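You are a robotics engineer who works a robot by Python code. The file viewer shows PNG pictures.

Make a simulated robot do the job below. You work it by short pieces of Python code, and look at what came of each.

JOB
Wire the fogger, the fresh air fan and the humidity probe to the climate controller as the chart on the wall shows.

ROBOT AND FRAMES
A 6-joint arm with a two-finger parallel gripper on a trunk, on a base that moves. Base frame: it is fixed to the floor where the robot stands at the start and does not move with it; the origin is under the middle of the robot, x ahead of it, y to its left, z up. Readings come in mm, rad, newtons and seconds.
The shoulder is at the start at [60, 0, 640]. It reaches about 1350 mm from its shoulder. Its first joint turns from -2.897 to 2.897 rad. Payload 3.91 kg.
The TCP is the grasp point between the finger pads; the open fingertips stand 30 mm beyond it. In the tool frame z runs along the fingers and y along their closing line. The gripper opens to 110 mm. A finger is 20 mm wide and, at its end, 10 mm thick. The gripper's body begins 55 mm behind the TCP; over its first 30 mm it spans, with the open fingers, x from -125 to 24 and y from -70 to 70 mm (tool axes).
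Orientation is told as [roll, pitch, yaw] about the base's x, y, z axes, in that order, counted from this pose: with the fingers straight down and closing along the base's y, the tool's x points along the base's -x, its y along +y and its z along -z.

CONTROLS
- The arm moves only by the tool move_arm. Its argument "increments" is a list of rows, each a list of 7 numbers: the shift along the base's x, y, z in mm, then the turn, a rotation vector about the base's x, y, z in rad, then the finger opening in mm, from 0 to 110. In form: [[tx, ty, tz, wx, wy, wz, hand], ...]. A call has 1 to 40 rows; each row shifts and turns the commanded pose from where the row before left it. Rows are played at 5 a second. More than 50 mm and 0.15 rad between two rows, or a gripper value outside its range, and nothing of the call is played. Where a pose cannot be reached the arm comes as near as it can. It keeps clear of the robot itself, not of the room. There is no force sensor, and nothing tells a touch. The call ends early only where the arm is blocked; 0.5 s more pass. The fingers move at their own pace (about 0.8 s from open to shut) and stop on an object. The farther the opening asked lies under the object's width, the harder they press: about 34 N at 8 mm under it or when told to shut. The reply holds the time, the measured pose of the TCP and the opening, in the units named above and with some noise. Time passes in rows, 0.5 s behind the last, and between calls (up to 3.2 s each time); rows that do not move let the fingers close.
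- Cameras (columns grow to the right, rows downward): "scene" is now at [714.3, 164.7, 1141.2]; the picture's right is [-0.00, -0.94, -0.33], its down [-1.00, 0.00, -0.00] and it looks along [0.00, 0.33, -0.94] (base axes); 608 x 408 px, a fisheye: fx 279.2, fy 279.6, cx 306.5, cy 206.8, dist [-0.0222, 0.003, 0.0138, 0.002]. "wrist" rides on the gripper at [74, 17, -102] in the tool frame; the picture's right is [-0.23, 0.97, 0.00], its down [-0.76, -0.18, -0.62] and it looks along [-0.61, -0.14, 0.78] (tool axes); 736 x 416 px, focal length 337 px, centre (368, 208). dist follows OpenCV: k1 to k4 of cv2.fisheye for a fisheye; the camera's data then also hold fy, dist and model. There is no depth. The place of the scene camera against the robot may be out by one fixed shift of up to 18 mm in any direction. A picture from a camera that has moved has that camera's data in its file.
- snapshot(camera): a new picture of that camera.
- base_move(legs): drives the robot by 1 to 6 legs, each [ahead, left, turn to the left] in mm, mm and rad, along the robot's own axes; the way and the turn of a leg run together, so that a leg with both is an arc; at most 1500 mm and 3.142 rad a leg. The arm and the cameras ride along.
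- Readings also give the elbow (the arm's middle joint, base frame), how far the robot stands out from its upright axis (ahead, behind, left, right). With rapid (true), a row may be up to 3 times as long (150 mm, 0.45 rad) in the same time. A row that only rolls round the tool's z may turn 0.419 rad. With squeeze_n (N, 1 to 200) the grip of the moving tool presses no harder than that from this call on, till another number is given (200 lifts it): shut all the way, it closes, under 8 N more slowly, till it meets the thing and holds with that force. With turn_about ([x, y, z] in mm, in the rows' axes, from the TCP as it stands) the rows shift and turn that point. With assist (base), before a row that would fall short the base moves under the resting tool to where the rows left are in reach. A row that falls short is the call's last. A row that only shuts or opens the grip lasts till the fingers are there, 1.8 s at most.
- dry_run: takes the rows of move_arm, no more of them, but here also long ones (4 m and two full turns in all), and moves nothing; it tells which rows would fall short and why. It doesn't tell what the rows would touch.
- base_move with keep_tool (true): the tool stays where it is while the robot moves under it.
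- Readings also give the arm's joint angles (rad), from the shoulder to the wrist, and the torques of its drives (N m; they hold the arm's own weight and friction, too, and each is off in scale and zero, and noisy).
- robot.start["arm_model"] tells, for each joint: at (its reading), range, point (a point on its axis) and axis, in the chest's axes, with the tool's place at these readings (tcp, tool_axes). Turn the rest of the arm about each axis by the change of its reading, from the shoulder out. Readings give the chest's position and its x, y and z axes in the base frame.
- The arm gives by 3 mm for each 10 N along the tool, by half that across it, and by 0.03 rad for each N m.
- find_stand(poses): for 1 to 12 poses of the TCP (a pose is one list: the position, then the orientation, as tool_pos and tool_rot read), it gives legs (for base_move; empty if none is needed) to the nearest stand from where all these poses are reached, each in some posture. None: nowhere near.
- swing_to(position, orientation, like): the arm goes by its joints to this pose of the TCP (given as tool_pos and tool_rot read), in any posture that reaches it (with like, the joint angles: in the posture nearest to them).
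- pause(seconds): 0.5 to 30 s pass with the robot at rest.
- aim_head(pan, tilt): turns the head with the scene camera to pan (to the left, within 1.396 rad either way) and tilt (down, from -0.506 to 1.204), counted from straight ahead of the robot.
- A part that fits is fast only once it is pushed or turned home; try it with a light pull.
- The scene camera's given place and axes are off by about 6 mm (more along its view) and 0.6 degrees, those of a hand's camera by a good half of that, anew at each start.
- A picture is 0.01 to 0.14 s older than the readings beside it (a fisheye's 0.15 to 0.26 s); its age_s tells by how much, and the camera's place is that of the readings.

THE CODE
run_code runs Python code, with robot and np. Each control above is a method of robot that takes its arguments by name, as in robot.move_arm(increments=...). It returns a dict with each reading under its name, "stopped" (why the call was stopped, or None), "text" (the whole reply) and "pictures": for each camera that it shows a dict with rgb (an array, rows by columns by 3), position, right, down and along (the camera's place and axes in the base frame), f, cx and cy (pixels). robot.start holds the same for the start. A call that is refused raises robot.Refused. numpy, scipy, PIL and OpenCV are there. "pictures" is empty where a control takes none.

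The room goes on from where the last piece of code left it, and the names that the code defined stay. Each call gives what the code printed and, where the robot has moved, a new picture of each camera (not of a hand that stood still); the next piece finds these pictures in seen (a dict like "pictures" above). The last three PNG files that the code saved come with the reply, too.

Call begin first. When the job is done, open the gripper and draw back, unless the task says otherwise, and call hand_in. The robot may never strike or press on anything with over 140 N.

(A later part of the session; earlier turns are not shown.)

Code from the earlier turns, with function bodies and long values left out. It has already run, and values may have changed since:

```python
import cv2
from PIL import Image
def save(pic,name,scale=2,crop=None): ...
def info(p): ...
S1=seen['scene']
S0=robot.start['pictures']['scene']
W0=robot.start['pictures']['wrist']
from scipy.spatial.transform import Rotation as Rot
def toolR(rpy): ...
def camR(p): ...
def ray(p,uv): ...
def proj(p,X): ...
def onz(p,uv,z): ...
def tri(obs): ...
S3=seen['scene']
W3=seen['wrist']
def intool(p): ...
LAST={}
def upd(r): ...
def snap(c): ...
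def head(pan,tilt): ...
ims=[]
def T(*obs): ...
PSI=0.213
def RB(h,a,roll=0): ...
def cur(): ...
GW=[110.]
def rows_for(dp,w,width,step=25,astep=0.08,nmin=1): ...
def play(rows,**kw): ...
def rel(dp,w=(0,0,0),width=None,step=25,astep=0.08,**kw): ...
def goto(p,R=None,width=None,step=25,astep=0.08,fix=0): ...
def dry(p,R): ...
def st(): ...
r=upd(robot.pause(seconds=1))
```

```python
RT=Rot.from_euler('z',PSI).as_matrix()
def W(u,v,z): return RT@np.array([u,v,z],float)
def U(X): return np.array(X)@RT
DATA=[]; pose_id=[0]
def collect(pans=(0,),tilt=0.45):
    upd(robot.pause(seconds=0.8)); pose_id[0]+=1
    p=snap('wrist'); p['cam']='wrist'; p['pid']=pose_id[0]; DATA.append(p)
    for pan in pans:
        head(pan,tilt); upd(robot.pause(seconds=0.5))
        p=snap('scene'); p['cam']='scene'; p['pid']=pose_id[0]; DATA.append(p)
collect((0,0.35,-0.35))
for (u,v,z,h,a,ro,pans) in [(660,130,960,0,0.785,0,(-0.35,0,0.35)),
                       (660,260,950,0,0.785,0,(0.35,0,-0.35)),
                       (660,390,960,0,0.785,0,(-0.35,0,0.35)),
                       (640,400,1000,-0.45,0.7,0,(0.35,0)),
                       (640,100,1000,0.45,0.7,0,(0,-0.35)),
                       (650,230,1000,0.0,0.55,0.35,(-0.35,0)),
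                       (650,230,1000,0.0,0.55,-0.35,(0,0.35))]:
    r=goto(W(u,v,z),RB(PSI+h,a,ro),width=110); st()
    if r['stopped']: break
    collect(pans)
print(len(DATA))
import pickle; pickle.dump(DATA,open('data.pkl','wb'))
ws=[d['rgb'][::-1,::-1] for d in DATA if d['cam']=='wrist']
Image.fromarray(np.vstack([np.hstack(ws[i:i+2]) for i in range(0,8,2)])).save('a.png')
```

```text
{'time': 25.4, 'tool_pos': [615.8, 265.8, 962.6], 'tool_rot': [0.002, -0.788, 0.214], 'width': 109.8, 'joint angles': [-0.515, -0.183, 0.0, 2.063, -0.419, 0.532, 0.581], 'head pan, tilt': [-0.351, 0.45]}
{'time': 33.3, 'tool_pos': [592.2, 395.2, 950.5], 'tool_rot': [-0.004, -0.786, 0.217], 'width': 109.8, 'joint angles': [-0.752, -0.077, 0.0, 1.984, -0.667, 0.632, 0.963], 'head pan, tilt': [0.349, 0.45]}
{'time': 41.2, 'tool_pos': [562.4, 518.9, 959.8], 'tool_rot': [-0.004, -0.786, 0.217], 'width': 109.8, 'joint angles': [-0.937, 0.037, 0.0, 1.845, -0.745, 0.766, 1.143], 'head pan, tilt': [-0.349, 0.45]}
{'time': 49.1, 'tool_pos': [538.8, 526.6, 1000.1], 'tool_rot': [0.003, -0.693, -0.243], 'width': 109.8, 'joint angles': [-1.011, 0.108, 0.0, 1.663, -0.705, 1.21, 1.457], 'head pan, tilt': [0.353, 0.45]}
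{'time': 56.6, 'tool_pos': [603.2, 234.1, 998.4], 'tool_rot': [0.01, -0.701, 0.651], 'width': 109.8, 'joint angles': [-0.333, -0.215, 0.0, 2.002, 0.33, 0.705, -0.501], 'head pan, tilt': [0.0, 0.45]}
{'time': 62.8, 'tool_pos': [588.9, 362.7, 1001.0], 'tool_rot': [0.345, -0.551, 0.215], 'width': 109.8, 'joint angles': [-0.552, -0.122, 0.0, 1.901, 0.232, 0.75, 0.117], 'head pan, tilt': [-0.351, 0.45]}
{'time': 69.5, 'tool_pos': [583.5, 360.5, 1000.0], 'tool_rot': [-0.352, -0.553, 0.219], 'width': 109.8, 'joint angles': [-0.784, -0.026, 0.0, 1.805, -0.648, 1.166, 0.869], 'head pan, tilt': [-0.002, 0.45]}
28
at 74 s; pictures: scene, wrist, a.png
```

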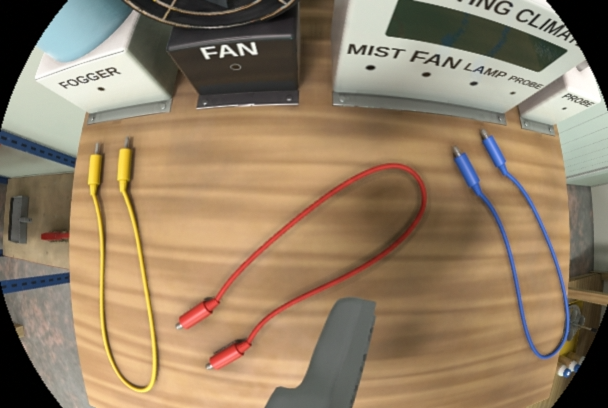

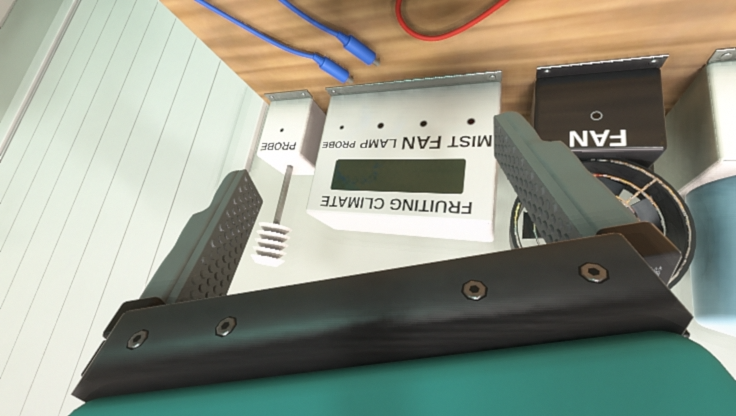

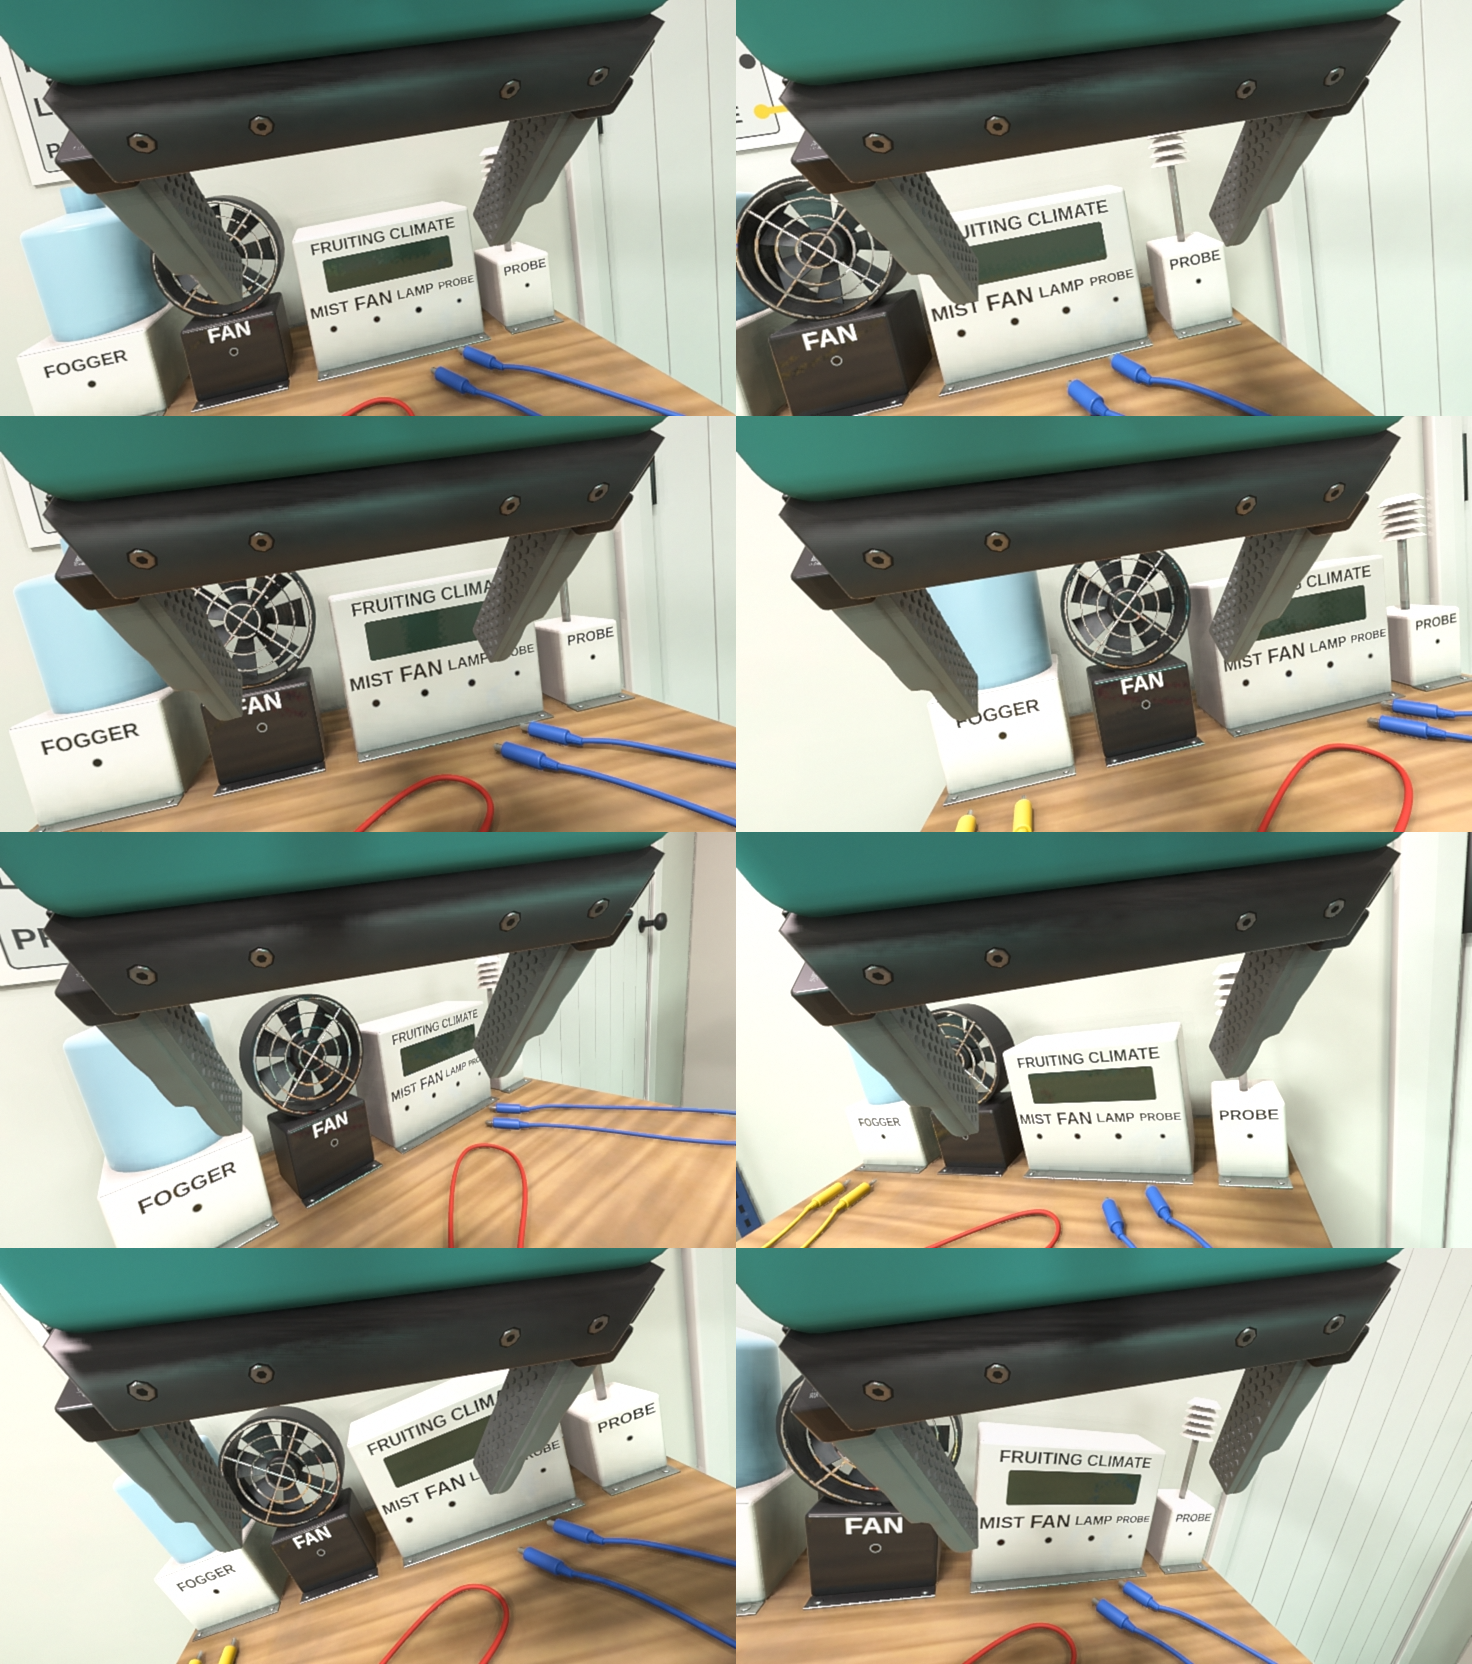

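```python
from scipy import ndimage as ndi
WD=[d for d in DATA if d['cam']=='wrist']; SD=[d for d in DATA if d['cam']=='scene']
names=['FOG','FAN','cMIST','cFAN','cLAMP','cPROBE','PROBE']
un=lambda x,y:(735-x,415-y)
o0=[(644,32),(502,64),(402,86),(359,96),(317,106),(276,115),(208,130)]
o5=[un(883-736,1136-832),un(965-736,1136-832),un(1039-736,1136-832),un(1077-736,1136-832),un(1118-736,1136-832),un(1163-736,1136-832),un(1250-736,1136-832)]
o3=[un(1002-736,735-416),un(1146-736,705-416),un(1245-736,683-416),un(1288-736,673-416),un(1330-736,664-416),un(1370-736,656-416),un(1437-736,641-416)]
H={}
for n,a,b,c in zip(names,o0,o5,o3):
    X,res=tri([(WD[0],a),(WD[5],b),(WD[3],c)]); H[n]=X; print(n,np.round(U(X),1),res)
s0=[(89,122),(186,107),(291,101),(343,101),(391,104),(437,110),(497,120)]
for n,a in zip(names,s0): print(n,np.round(proj(SD[0],H[n])[0]-a,1))
def tiles(items,half=14,sc=5,cols=7):
    out=[]
    for img,uv,marks in items:
        x,y=int(round(uv[0])),int(round(uv[1]))
        pad=np.pad(img,((200,200),(200,200),(0,0)))
        if -150<x<img.shape[1]+150 and -150<y<img.shape[0]+150: t=pad[y+200-half:y+200+half+1,x+200-half:x+200+half+1]
        else: t=np.zeros((2*half+1,2*half+1,3),np.uint8)
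        t=cv2.resize(t,None,fx=sc,fy=sc,interpolation=cv2.INTER_CUBIC)
        for m in marks:
            c=((m[0]-x+half+0.5)*sc-0.5,(m[1]-y+half+0.5)*sc-0.5)
            cv2.drawMarker(t,(int(round(c[0])),int(round(c[1]))),(0,255,0),cv2.MARKER_CROSS,7,1)
        t[0]=255;t[:,0]=255
        out.append(t)
    while len(out)%cols: out.append(out[0]*0)
    return np.vstack([np.hstack(out[i:i+cols]) for i in range(0,len(out),cols)])
Image.fromarray(tiles([(d['rgb'],proj(d,H[n])[0],[proj(d,H[n])[0]]) for d in WD for n in names])).save('a.png')
Image.fromarray(tiles([(d['rgb'],proj(d,H[n])[0],[proj(d,H[n])[0]]) for d in SD for n in names],half=20,sc=3,cols=14)).save('b.png')
```

```text
FOG [820.9 464.8 864.5] [array([ 1.5, -1.4]), array([-0.5,  1.7]), array([-1.2, -1.3])]
FAN [817.8 337.4 865. ] [array([ 0.7, -1.5]), array([-0.3,  1.5]), array([-0.8, -0.4])]
cMIST [815.8 241.  865.6] [array([ 0.9, -0.9]), array([-0.5,  1.6]), array([-1.2, -0.8])]
cFAN [814.6 197.1 866.3] [array([ 0.7, -0.9]), array([-0.3,  1.9]), array([-1.3, -1.1])]
cLAMP [813.1 153.2 866.9] [array([ 0.6, -1.2]), array([-0.2,  2. ]), array([-1.3, -0.7])]
cPROBE [812.8 109.1 866.6] [array([ 0.7, -1.2]), array([-0.3,  1.8]), array([-1.3, -0.4])]
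PROBE [810.5  33.3 867.4] [array([ 0.8, -0.8]), array([-0.2,  1.9]), array([-1.6, -0.7])]
FOG [-0.1 -5.5]
FAN [-5.6 -4.6]
cMIST [-11.4  -4.8]
cFAN [-13.5  -4.3]
cLAMP [-12.4  -4.2]
cPROBE [-13.4  -5.5]
PROBE [-8.5 -4.6]
at 74 s; pictures: a.png, b.png
```

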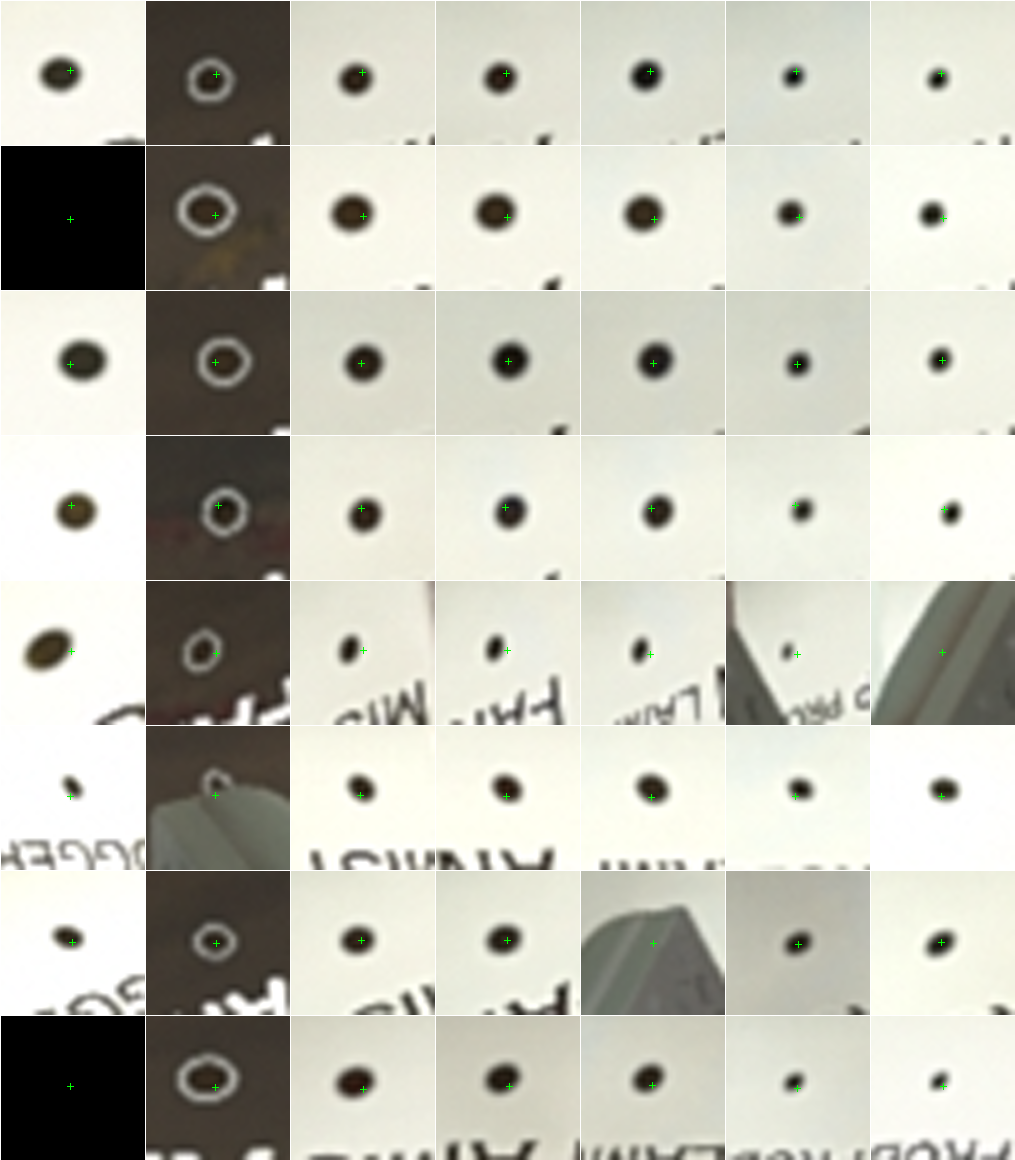

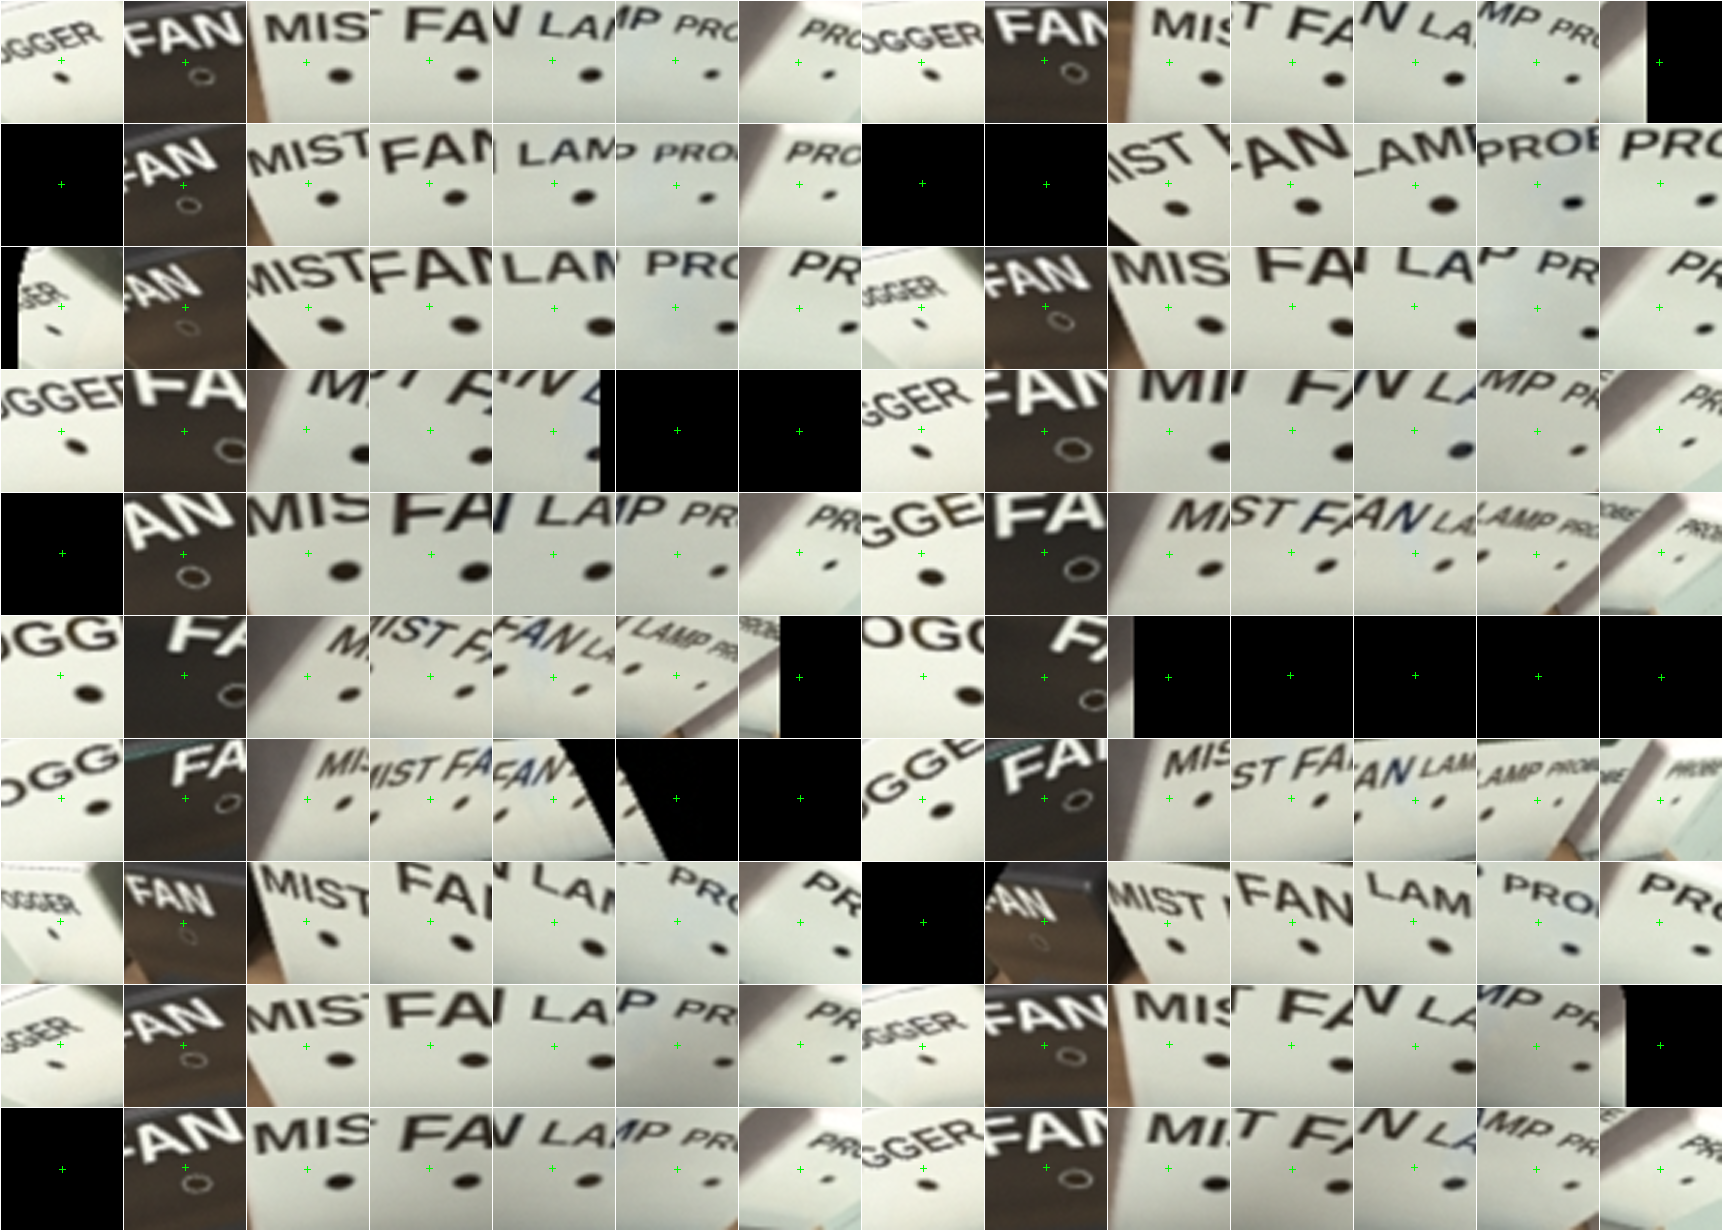

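```python
from scipy.optimize import least_squares
def shifted(d,s):
    e=dict(d); e['position']=d['position']+s; return e
sol=least_squares(lambda s: np.concatenate([proj(shifted(SD[0],s),H[n])[0]-a for n,a in zip(names,s0)]),np.zeros(3)); sh=sol.x; print(sh,np.round(sol.fun,1))
def rectify(d,X0,e1,e2,half,res):
    g=np.arange(-half,half+1e-6,res); A,B=np.meshgrid(g,g)
    P=X0+A.reshape(-1,1)*e1+B.reshape(-1,1)*e2
    uv=proj(d,P).astype(np.float32).reshape(len(g),len(g),2)
    im=cv2.remap(d['rgb'],uv[...,0],uv[...,1],cv2.INTER_CUBIC)
    return im,g,uv
EV=W(0,-1,0); EZ=np.array([0,0,-1.]); EU=W(1,0,0)
def findhole(d,X0,name,search=5):
    half=search+7; res=0.1
    im,g,uv=rectify(d,X0,EV,EZ,half,res)
    uv0=proj(d,X0)[0]; h,w=d['rgb'].shape[:2]
    if not(8<uv0[0]<w-8 and 8<uv0[1]<h-8): return None
    gr=im.astype(np.float32).mean(2)
    k=np.arange(-5.5,5.51,res); rr=np.hypot(*np.meshgrid(k,k))
    if name=='FAN': t=np.exp(-((rr-3.3)/0.7)**2)
    else:
        r0=2.4 if 'PROBE' in name else 3.6
        t=1/(1+np.exp(-(rr-r0)/0.4))
    m=cv2.matchTemplate(gr,t.astype(np.float32),cv2.TM_CCOEFF_NORMED)
    iy,ix=np.unravel_index(m.argmax(),m.shape); o=len(k)//2
    X=X0+g[ix+o]*EV+g[iy+o]*EZ
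    return proj(d,X)[0],m.max()
OBS=[]; items=[]
for i,d in enumerate(DATA):
    e=shifted(d,sh) if d['cam']=='scene' else d
    for n in names:
        f=findhole(e,H[n],n)
        if f is not None and f[1]>0.8:
            OBS.append((i,n,f[0])); items.append((d['rgb'],f[0],[f[0]]))
print(len(OBS))
Image.fromarray(tiles(items,half=10,sc=4,cols=18)).save('a.png')
```

```text
[ 6.03027056 11.20138338 -3.23353202] [ 1.4 -2.3  0.2 -1.2 -1.  -0.5 -1.5  0.6  0.3  1.2 -1.   0.4  2.6  1.4]
150
at 74 s; pictures: a.png
```

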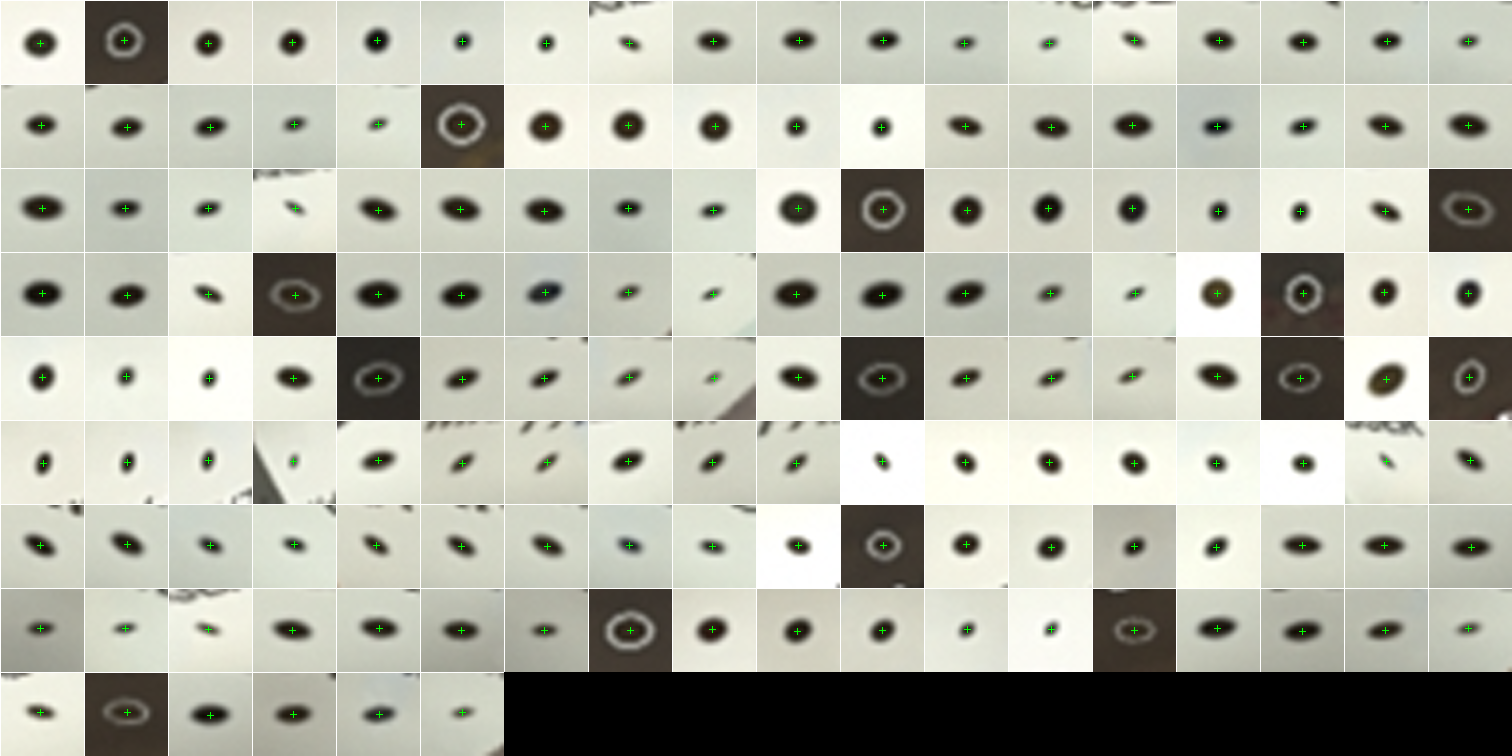

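```python
def corr(d,C,pe=None,he=None):
    e=dict(d); Rc=camR(d); Rc=Rot.from_matrix(Rc).as_matrix(); pos=np.array(d['position'],float)
    Rt=toolR(d['tool_rot']); tp=d['tool_pos']
    if d['cam']=='wrist':
        pos=pos+Rc@C[0:3]; Rc=Rc@Rot.from_rotvec(C[3:6]).as_matrix(); e['f']=d['f']*(1+C[18])
    else:
        if he is not None:
            piv=tp+Rt@np.array([-85,0,-130.]); Q=Rot.from_rotvec(Rt[:,0]*he[0]+Rc[:,0]*he[1]).as_matrix()
            pos=piv+Q@(pos-piv); Rc=Q@Rc
        pos=pos+Rc@C[6:9]+C[12:15]+Rt@C[15:18]; Rc=Rc@Rot.from_rotvec(C[9:12]).as_matrix(); e['f']=d['f']*(1+C[19]); e['fy']=d['fy']*(1+C[19])
    if pe is not None:
        Q=Rot.from_rotvec(pe[3:6]).as_matrix(); pos=tp+pe[:3]+Q@(pos-tp); Rc=Q@Rc
    e['position']=pos; e['right'],e['down'],e['along']=Rc.T
    return e
CS=np.r_[[4]*3,[.008]*3,[6]*3,[.012]*3,[10]*3,[10]*3,.003,.003]
from scipy.sparse import lil_matrix
def BA(DATA,OBS,PTS,C0=None,sig=0.3,verbose=True):
    pn=list(PTS); pi={n:i for i,n in enumerate(pn)}; pids=sorted({d['pid'] for d in DATA}); pidx={p:i for i,p in enumerate(pids)}
    nP=len(pids); nI=len(DATA); a0=20; a1=a0+6*nP; a2=a1+2*nI
    x0=np.r_[np.zeros(20) if C0 is None else C0,np.zeros(6*nP),np.zeros(2*nI),np.concatenate([PTS[n] for n in pn])]
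    by={}
    for i,n,uv in OBS: by.setdefault(i,[]).append((pi[n],uv))
    by={i:(np.array([a for a,b in v]),np.array([b for a,b in v])) for i,v in by.items()}
    ps=np.r_[CS,np.tile([1,1,1,.003,.003,.003],nP),np.full(2*nI,.002)]
    def cams(x): return [corr(d,x[:20],x[a0+6*pidx[d['pid']]:][:6],x[a1+2*i:][:2]) for i,d in enumerate(DATA)]
    def f(x):
        cs=cams(x); P=x[a2:].reshape(-1,3)
        return np.r_[np.concatenate([((proj(cs[i],P[k])-uv)/sig).ravel() for i,(k,uv) in by.items()]),x[:a2]/ps]
    m=2*len(OBS); J=lil_matrix((m+a2,len(x0)),dtype=int); row=0
    for i,(k,uv) in by.items():
        for kk in k:
            J[row:row+2,:20]=1; b=a0+6*pidx[DATA[i]['pid']]; J[row:row+2,b:b+6]=1; J[row:row+2,a1+2*i:a1+2*i+2]=1; J[row:row+2,a2+3*kk:a2+3*kk+3]=1; row+=2
    for j in range(a2): J[m+j,j]=1
    from scipy.optimize._numdiff import approx_derivative, group_columns
    J=J.tocsr(); grp=group_columns(J); x=x0.copy()
    for it in range(8):
        r=f(x); Jm=approx_derivative(f,x,method='2-point',abs_step=1e-6,sparsity=(J,grp))
        w=np.ones(len(r)); e=np.repeat(np.linalg.norm(r[:m].reshape(-1,2),axis=1),2); w[:m]=1/(1+(e/3)**2) if it>1 else 1
        A=(Jm.T@Jm.multiply(w[:,None])).toarray()+1e-7*np.eye(len(x)); x=x-np.linalg.solve(A,Jm.T@(w*r))
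    r=f(x); sd=np.sqrt(np.diag(np.linalg.inv(A)))
    e=np.linalg.norm(r[:m].reshape(-1,2),axis=1)*sig
    if verbose:
        print('median px',np.median(e),'90%',np.percentile(e,90))
        for nm,sl in [('w t',slice(0,3)),('w r',slice(3,6)),('s t',slice(6,9)),('s r',slice(9,12)),('s base',slice(12,15)),('s tool',slice(15,18)),('f',slice(18,20))]: print(nm,np.round(x[sl],4),np.round(sd[sl],4))
        print(np.round(x[a0:a1].reshape(-1,6)*[1,1,1,1e3,1e3,1e3],1)); print('head sd',x[a1:a2].reshape(-1,2)[[d['cam']=='scene' for d in DATA]].std(0))
    P=x[a2:].reshape(-1,3)
    return x[:20],{n:P[pi[n]] for n in pn},cams(x),{n:sd[a2+3*pi[n]:][:3] for n in pn}
C,H2,CAMS,SDv=BA(DATA,OBS,H,np.r_[np.zeros(12),sh,np.zeros(5)])
for n in names: print(n,np.round(U(H2[n]),1),np.round(SDv[n],2))
```

```text
median px 0.09756334991255491 90% 0.23843818684402693
w t [-1.2463 -2.2316 -3.9705] [1.6661 2.1606 2.0548]
w r [-0.0003  0.0036  0.0068] [0.0023 0.0028 0.0026]
s t [-3.6375 -3.3619  5.5765] [0.5103 4.645  2.3795]
s r [-0.0012  0.0032  0.0125] [0.0013 0.0032 0.002 ]
s base [-4.8724  8.3737 -2.0035] [0.682  0.7125 1.0722]
s tool [-2.9579  0.3207 -0.1911] [5.3701 1.614  1.8589]
f [-0.0023  0.0009] [0.0024 0.0014]
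[[-0.7 -0.  -0.5  0.3  1.7  0.7]
 [ 0.1  0.4  0.1  1.3 -0.   1. ]
 [ 0.5 -0.4 -0.2 -1.1 -0.2 -1.6]
 [-0.2 -0.4 -0.4 -1.2  0.5 -1.6]
 [ 0.2  0.2  0.4 -0.2 -1.1  0.7]
 [ 0.2 -0.2  0.5  1.2 -0.7 -0. ]
 [-0.3  0.3 -0.1  0.4  0.5  0.6]
 [-0.   0.1  0.3  0.1 -0.4  0.3]]
head sd [0.00179924 0.00176885]
FOG [815.2 465.9 864.2] [1.65 1.63 2.34]
FAN [813.2 338.8 864.1] [1.52 1.47 2.25]
cMIST [811.6 241.8 864. ] [1.47 1.45 2.22]
cFAN [810.8 197.8 863.9] [1.47 1.47 2.23]
cLAMP [810.1 153.7 863.8] [1.48 1.51 2.24]
cPROBE [809.4 109.6 863.7] [1.5  1.56 2.26]
PROBE [808.1  32.5 863.6] [1.58 1.69 2.32]
at 74 s; pictures: none, as the robot has not moved
```

```python
PSI=0.1966; RT=Rot.from_euler('z',PSI).as_matrix(); EV=W(0,-1,0); EU=W(1,0,0)
for n in names: print(n,np.round(U(H2[n]),1))
def warp(d,P):
    sh_=P.shape[:2]; uv=proj(d,P.reshape(-1,3)).astype(np.float32).reshape(*sh_,2)
    h,w=d['rgb'].shape[:2]
    im=cv2.remap(d['rgb'],uv[...,0],uv[...,1],cv2.INTER_CUBIC)
    ok=(uv[...,0]>2)&(uv[...,0]<w-3)&(uv[...,1]>2)&(uv[...,1]<h-3)&((P-d['position'])@d['along']>5)
    if d['cam']=='scene': ok&=np.hypot(uv[...,0]-d['cx'],uv[...,1]-d['cy'])<298
    im[~ok]=0
    return im,ok
def topgrid(z,u0=470,u1=830,v0=-30,v1=560,res=0.5):
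    uu=np.arange(u1,u0,-res); vv=np.arange(v1,v0,-res); V_,U_=np.meshgrid(vv,uu)
    return np.stack([U_,V_,np.full_like(U_,z)],-1)@RT.T
SC=[c for c in CAMS if c['cam']=='scene']; WC=[c for c in CAMS if c['cam']=='wrist']
def hp(im): 
    g=im.astype(np.float32).mean(2); return g-cv2.GaussianBlur(g,(0,0),8)
for z in np.arange(808,826,1.5):
    G=topgrid(z,680,780,300,400); a,_=warp(SC[7],G); b,_=warp(SC[10],G); c,_=warp(SC[0],G)
    print(z,np.round(np.corrcoef([hp(a).ravel(),hp(b).ravel(),hp(c).ravel()])[np.triu_indices(3,1)],3))
im,_=warp(SC[0],topgrid(820)); Image.fromarray(im).save('a.png')
im,_=warp(SC[-1],topgrid(820)); Image.fromarray(im).save('b.png')
```

```text
FOG [807.5 479.2 864.2]
FAN [807.5 352.1 864.1]
cMIST [807.5 255.1 864. ]
cFAN [807.5 211.  863.9]
cLAMP [807.4 167.  863.8]
cPROBE [807.5 122.9 863.7]
PROBE [807.4  45.7 863.6]
808.0 [0.465 0.483 0.32 ]
809.5 [0.512 0.567 0.322]
811.0 [0.572 0.626 0.363]
812.5 [0.656 0.66  0.45 ]
814.0 [0.744 0.682 0.553]
815.5 [0.791 0.71  0.678]
817.0 [0.785 0.758 0.821]
818.5 [0.772 0.825 0.871]
820.0 [0.787 0.891 0.821]
821.5 [0.793 0.925 0.768]
823.0 [0.721 0.907 0.632]
824.5 [0.595 0.835 0.472]
at 74 s; pictures: a.png, b.png
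```

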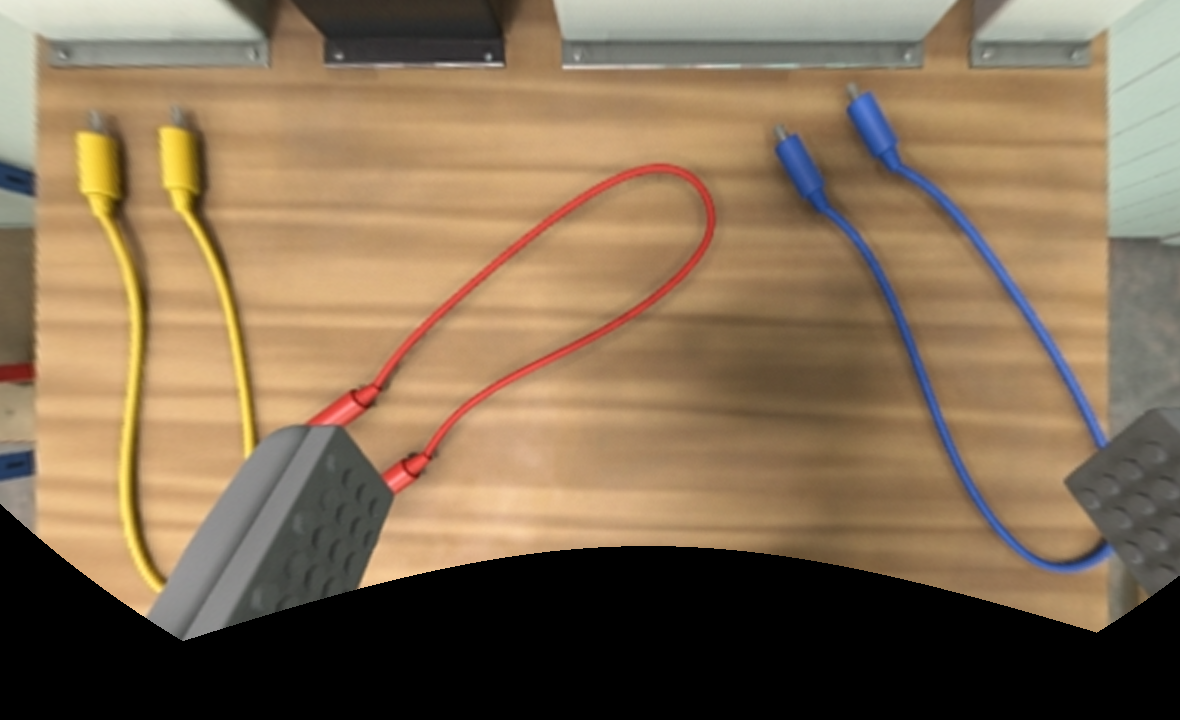

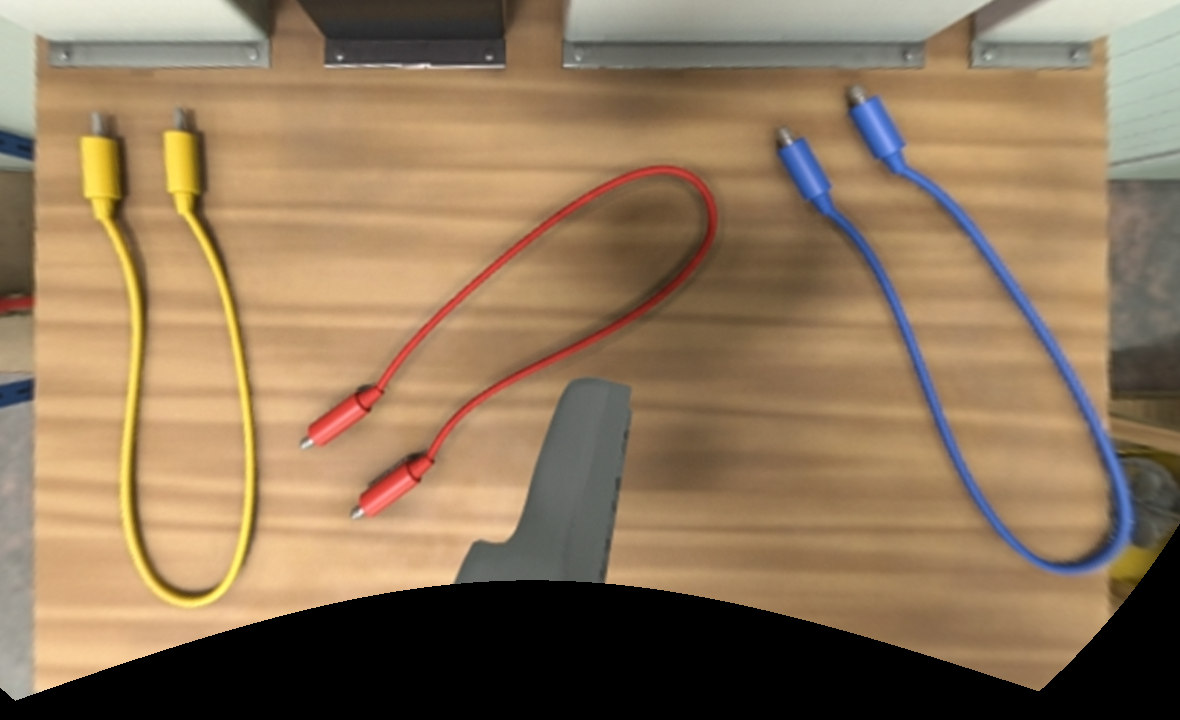

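```python
def patch(d,X,e1,e2,half,res):
    g=np.arange(-half,half+1e-6,res); A,B=np.meshgrid(g,g)
    return (*warp(d,X+A[...,None]*e1+B[...,None]*e2),g)
def subpix(m):
    iy,ix=np.unravel_index(m.argmax(),m.shape)
    if iy in(0,m.shape[0]-1) or ix in (0,m.shape[1]-1): return None
    f=lambda a,b,c:0.5*(a-c)/(a-2*b+c)
    return ix+f(*m[iy,ix-1:ix+2]),iy+f(*m[iy-1:iy+2,ix])
def feat(im,mode):
    im=im.astype(np.float32)
    if mode=='g': return im.mean(2)
    s=im.sum(2)+1
    return {'r':im[...,0]/s-im[...,1]/s,'b':im[...,2]/s,'y':-im[...,2]/s}[mode]*255
def track(cams,X,e1,e2,half=7,search=4,res=0.25,mode='g',thr=0.85):
    n=np.cross(e1,e2); sc=[]
    for d in cams:
        v=X-d['position']; L=np.linalg.norm(v); _,ok,_=patch(d,X,e1,e2,half+search,2.)
        sc.append(abs(v@n)/L*(d['f']/L)**2 if ok.all() else 0)
    best=[]
    for ref in np.argsort(sc)[::-1][:3]:
        if sc[ref]==0: break
        t=cv2.GaussianBlur(feat(patch(cams[ref],X,e1,e2,half,res)[0],mode),(0,0),0.5/res); out=[]
        for i,d in enumerate(cams):
            if sc[i]<0.1*sc[ref]: continue
            im,ok,g=patch(d,X,e1,e2,half+search,res)
            m=cv2.matchTemplate(cv2.GaussianBlur(feat(im,mode),(0,0),0.5/res),t,cv2.TM_CCOEFF_NORMED); s=subpix(m)
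            if s is None or m.max()<thr: continue
            out.append((i,proj(d,X+(s[0]*res-search)*e1+(s[1]*res-search)*e2)[0]))
        if len(out)>len(best): best=out
    return best
seeds={}
for k,(v,z) in enumerate([(495,882),(465,882),(360,882),(343,882),(265,880),(245,880),(220,880),(200,880),(175,880),(155,880),(130,878),(115,878),(52,880),(38,880),(250,945),(225,945),(200,945),(170,945),(145,945),(125,945),(253,928),(253,900),(122,928),(122,900)]):
    seeds['f%d'%k]=(W(807.5,v,z),EV,EZ,'g',8)
for k,x in enumerate([60,256,338,494,575,913,988,1078]): seeds['s%d'%k]=(W(802,560-x/2,821),EV,-EU,'g',7)
for k,(x,y,m) in enumerate([(675,175,'r'),(335,418,'r'),(388,487,'r'),(180,165,'y'),(100,168,'y'),(185,595,'y'),(802,168,'b'),(876,126,'b'),(1065,560,'b')]):
    seeds['c%d'%k]=(W(830-y/2,560-x/2,823),EV,-EU,m,20)
PTS=dict(H2); OBS2=list(OBS)
for n,(X,e1,e2,m,hf) in seeds.items():
    o=track(CAMS,X,e1,e2,half=hf,mode=m,search=6 if n[0]=='c' else 4)
    if len(o)>=4:
        PTS[n]=X; OBS2+=[(i,n,uv) for i,uv in o]
print(len(OBS2))
C,P2,CAMS,SDv=BA(DATA,OBS2,PTS,C)
for n in P2: print(n,np.round(U(P2[n]),1),sum(o[1]==n for o in OBS2),end=' | ')
```

```text
798
median px 0.14988327370213053 90% 0.4332514162108823
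w t [-1.3199 -2.2761 -4.9777] [1.4722 2.054  1.9609]
w r [0.002  0.002  0.0043] [0.0012 0.0024 0.002 ]
s t [-3.2994 -5.5732  5.2136] [0.377  4.5752 2.3026]
s r [-0.0019  0.0054  0.0142] [0.0007 0.0027 0.0018]
s base [-5.9     7.9282 -2.7214] [0.3987 0.3093 0.6086]
s tool [-1.3848  0.9937 -0.2177] [5.2804 1.4225 1.745 ]
f [-0.0017  0.0003] [0.0017 0.0006]
[[-0.5 -0.1 -0.3 -0.1  1.9  0.8]
 [ 0.1  0.3 -0.   0.7 -2.  -0.5]
 [ 0.6 -0.6 -0.4 -1.9 -0.  -1.5]
 [-0.4 -0.2 -0.5 -1.5  2.4 -0.2]
 [ 0.1  0.7  0.8 -1.2 -0.2  1.4]
 [ 0.1 -0.2  0.3  2.3 -2.  -0.6]
 [-0.2  0.2 -0.2  1.1  0.5 -0.4]
 [ 0.1 -0.2  0.3  0.7 -0.5  0.9]]
head sd [0.00203726 0.00228002]
FOG [808.3 479.8 862. ] 19 | FAN [807.8 351.8 862.4] 14 | cMIST [807.5 254.4 862.8] 27 | cFAN [807.3 210.3 862.9] 27 | cLAMP [807.1 166.2 862.9] 23 | cPROBE [807. 122. 863.] 23 | PROBE [806.6  44.8 863.2] 17 | f0 [808.7 496.  879.4] 16 | f1 [808.6 465.7 879.7] 17 | f2 [808.2 360.  880.1] 23 | f3 [808.1 342.8 880.2] 25 | f4 [807.8 264.4 878.5] 26 | f5 [807.8 244.5 878.5] 26 | f6 [807.7 219.4 878.6] 26 | f7 [807.6 199.2 878.8] 25 | f8 [807.5 174.2 878.7] 24 | f9 [807.5 154.2 878.8] 23 | f10 [807.5 129.  876.7] 21 | f11 [807.4 114.1 876.9] 21 | f12 [807.1  51.  879.1] 16 | f13 [807.   37.1 879.2] 16 | f14 [807.7 249.7 943.8] 11 | f15 [807.6 224.4 944. ] 11 | f16 [807.6 199.3 944.1] 11 | f17 [807.5 169.6 943.7] 12 | f18 [807.5 144.4 943.7] 11 | f19 [807.5 124.4 943.7] 11 | f20 [807.7 252.6 926.8] 13 | f21 [807.7 252.4 898.9] 23 | f22 [807.5 121.2 926.9] 16 | f23 [807.5 121.1 898.8] 19 | s1 [801.5 432.1 820.1] 7 | s2 [801.7 390.4 820. ] 22 | s3 [801.6 312.3 820.1] 20 | s4 [801.5 271.9 820.1] 15 | s5 [801.  102.6 820.9] 7 | s6 [800.6  65.9 821.5] 11 | s7 [800.3  21.  821.8] 8 | c0 [742.1 221.9 822. ] 25 | c1 [622.9 389.3 828.4] 9 | c2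 [589.2 363.6 828.4] 8 | c3 [746.8 469.9 822.1] 15 | c4 [745.5 510.2 821.3] 15 | c5 [531.8 469.3 819.7] 4 | c6 [743.8 159.3 826.7] 19 | c7 [764.3 123.3 827. ] 20 |
at 74 s; pictures: none, as the robot has not moved
```

```python
H={n:P2[n] for n in names}
head(0,0.47)
for a in (45,50):
    r=goto(W(640,260,980),RB(0,np.radians(a)),width=14,fix=1); upd(robot.pause(seconds=0.5))
    for pan,tilt in [(0,0.47),(0.2,0.47),(0.35,0.47),(0.7,0.47),(1.39,0.47),(-0.35,0.47),(0,0.4)]:
        r=head(pan,tilt); print(a,r['head pan, tilt'],round(r['stands out'][0]+r['robot x, y, heading'][0]-r['tool_pos'][0],1),r['tool_rot'])
n0=len(DATA); collect((-0.35,0,0.35),0.47)
Image.fromarray(np.vstack([d['rgb'] for d in DATA[n0+1:]])).save('a.png')
st()
```

```text
45 [-0.002, 0.469] 35.6 [0.007, -0.79, -0.003]
45 [0.199, 0.469] 38.6 [0.007, -0.79, -0.003]
45 [0.349, 0.469] 39.6 [0.007, -0.79, -0.003]
45 [0.7, 0.469] 35.0 [0.007, -0.79, -0.003]
45 [1.389, 0.469] 29.0 [0.007, -0.79, -0.003]
45 [-0.353, 0.469] 39.0 [0.007, -0.79, -0.003]
45 [0.0, 0.4] 40.0 [0.007, -0.79, -0.003]
50 [0.0, 0.469] 30.5 [0.001, -0.87, 0.001]
50 [0.201, 0.469] 31.5 [0.001, -0.87, 0.001]
50 [0.351, 0.469] 32.5 [0.001, -0.87, 0.001]
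50 [0.7, 0.469] 30.5 [0.001, -0.87, 0.001]
50 [1.389, 0.469] 30.5 [0.001, -0.87, 0.001]
50 [-0.351, 0.469] 32.5 [0.001, -0.87, 0.001]
50 [0.0, 0.401] 32.5 [0.001, -0.87, 0.001]
{'time': 104.2, 'tool_pos': [577.2, 380.5, 979.4], 'tool_rot': [0.001, -0.87, 0.001], 'width': 13.8, 'joint angles': [-0.813, -0.101, 0.0, 1.979, -0.888, 0.798, 1.306], 'head pan, tilt': [0.349, 0.468]}
at 104 s; pictures: scene, wrist, a.png
```

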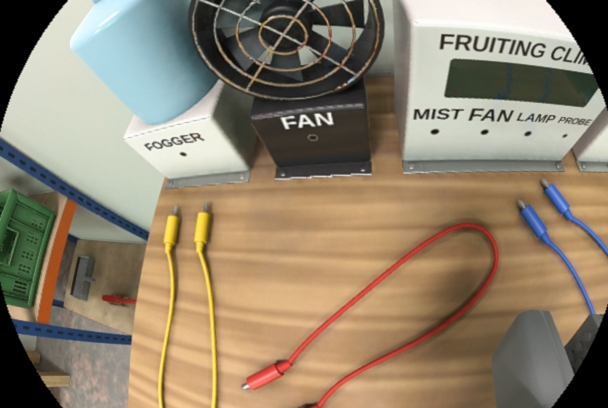

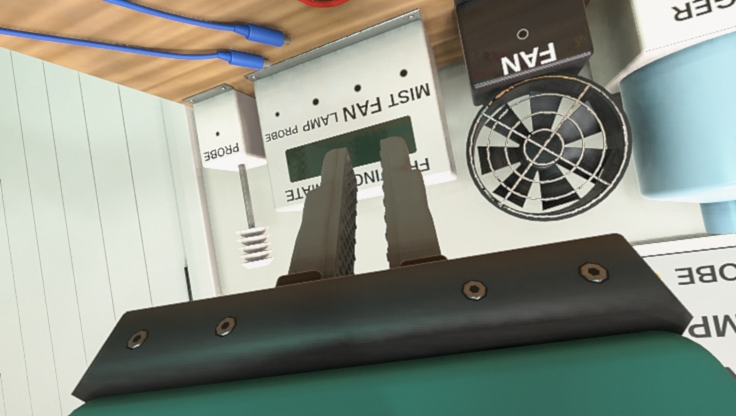

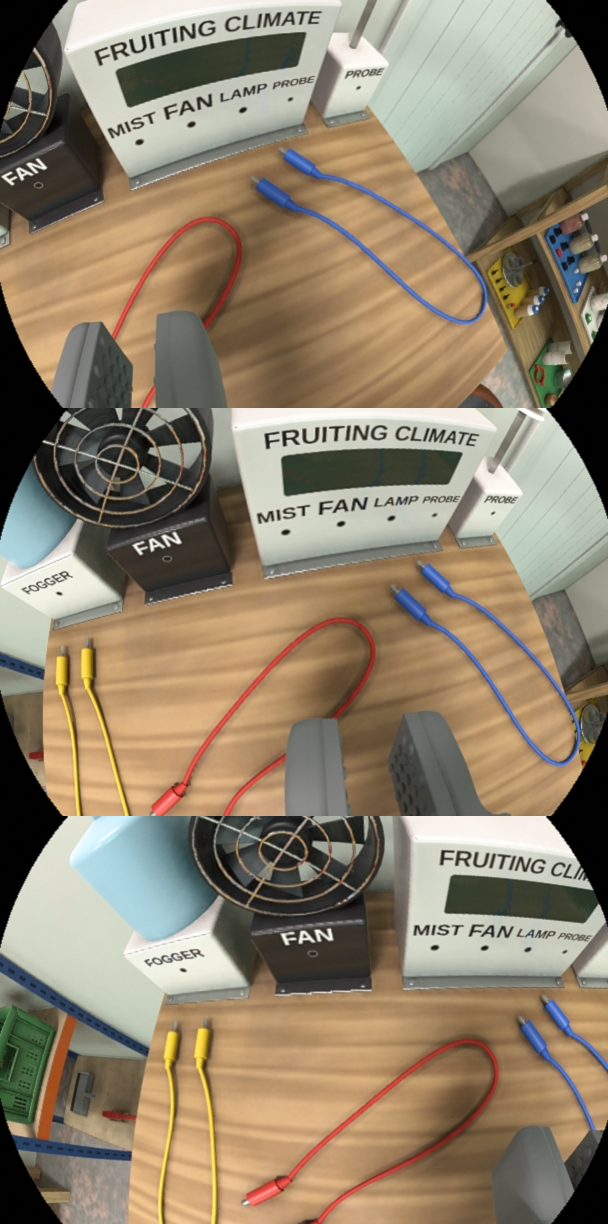

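```python
def addobs(idx):
    out=[]
    for i in idx:
        e=corr(DATA[i],C)
        for n in names:
            f=findhole(e,H[n],n,search=3)
            if f is not None and f[1]>0.8: out.append((i,n,f[0]))
    return out
OBS+=addobs(range(n0,len(DATA)))
def overlay(d,lines=(),pts=(),crop=None,sc=3,rot=False):
    img=d['rgb']; x0,y0,x1,y1=crop if crop is not None else (0,0,img.shape[1],img.shape[0])
    x0,y0,x1,y1=[int(round(t)) for t in (x0,y0,x1,y1)]
    pad=np.pad(img,((400,400),(400,400),(0,0)))
    t=cv2.resize(pad[y0+400:y1+400,x0+400:x1+400],None,fx=sc,fy=sc,interpolation=cv2.INTER_CUBIC)
    tp=lambda uv:((uv-[x0,y0]+0.5)*sc-0.5)
    for L in lines:
        L=np.array(L,float); P=np.vstack([np.linspace(L[i],L[i+1],6) for i in range(len(L)-1)])
        cv2.polylines(t,[np.round(tp(proj(d,P))*16).astype(np.int32)],False,(0,255,0),1,cv2.LINE_AA,4)
    for X in pts:
        c=tp(proj(d,X))[0]; cv2.drawMarker(t,(int(round(c[0])),int(round(c[1]))),(255,0,255),cv2.MARKER_CROSS,9,1)
    return np.ascontiguousarray(t[::-1,::-1]) if rot else t
def t2w(d,P): return d['tool_pos']+np.array(P,float)@toolR(d['tool_rot']).T
def fingers(d,w=None,off=(0,0,0)):
    w=d['width'] if w is None else w; L=[]
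    for s in(1,-1):
        a=s*w/2;b=s*(w/2+10)
        L+=[t2w(d,np.array(q)+off) for q in ([[-10,a,30],[10,a,30],[10,b,30],[-10,b,30],[-10,a,30]],[[-10,a,0],[-10,a,30]],[[10,a,0],[10,a,30]])]
    return L
cs=[corr(d,C) for d in DATA[n0:]]
def around(d,X,hw,hh): 
    c=np.round(proj(d,X)[0]); return (c[0]-hw,c[1]-hh,c[0]+hw,c[1]+hh)
ims=[overlay(d,fingers(d),crop=around(d,t2w(d,[0,0,20]),*( (110,80) if d['cam']=='scene' else (55,40))),sc=3 if d['cam']=='scene' else 6) for d in cs]
Image.fromarray(np.vstack([np.hstack(ims[:2]),np.hstack(ims[2:])])).save('a.png')
d=corr(DATA[0],C); e=corr(DATA[1],C)
Image.fromarray(np.vstack([overlay(d,fingers(d),crop=(150,80,600,280),sc=3),overlay(e,fingers(e),crop=(0,258,675,408),sc=2)])).save('b.png')
```

```text
at 104 s; pictures: a.png, b.png
```

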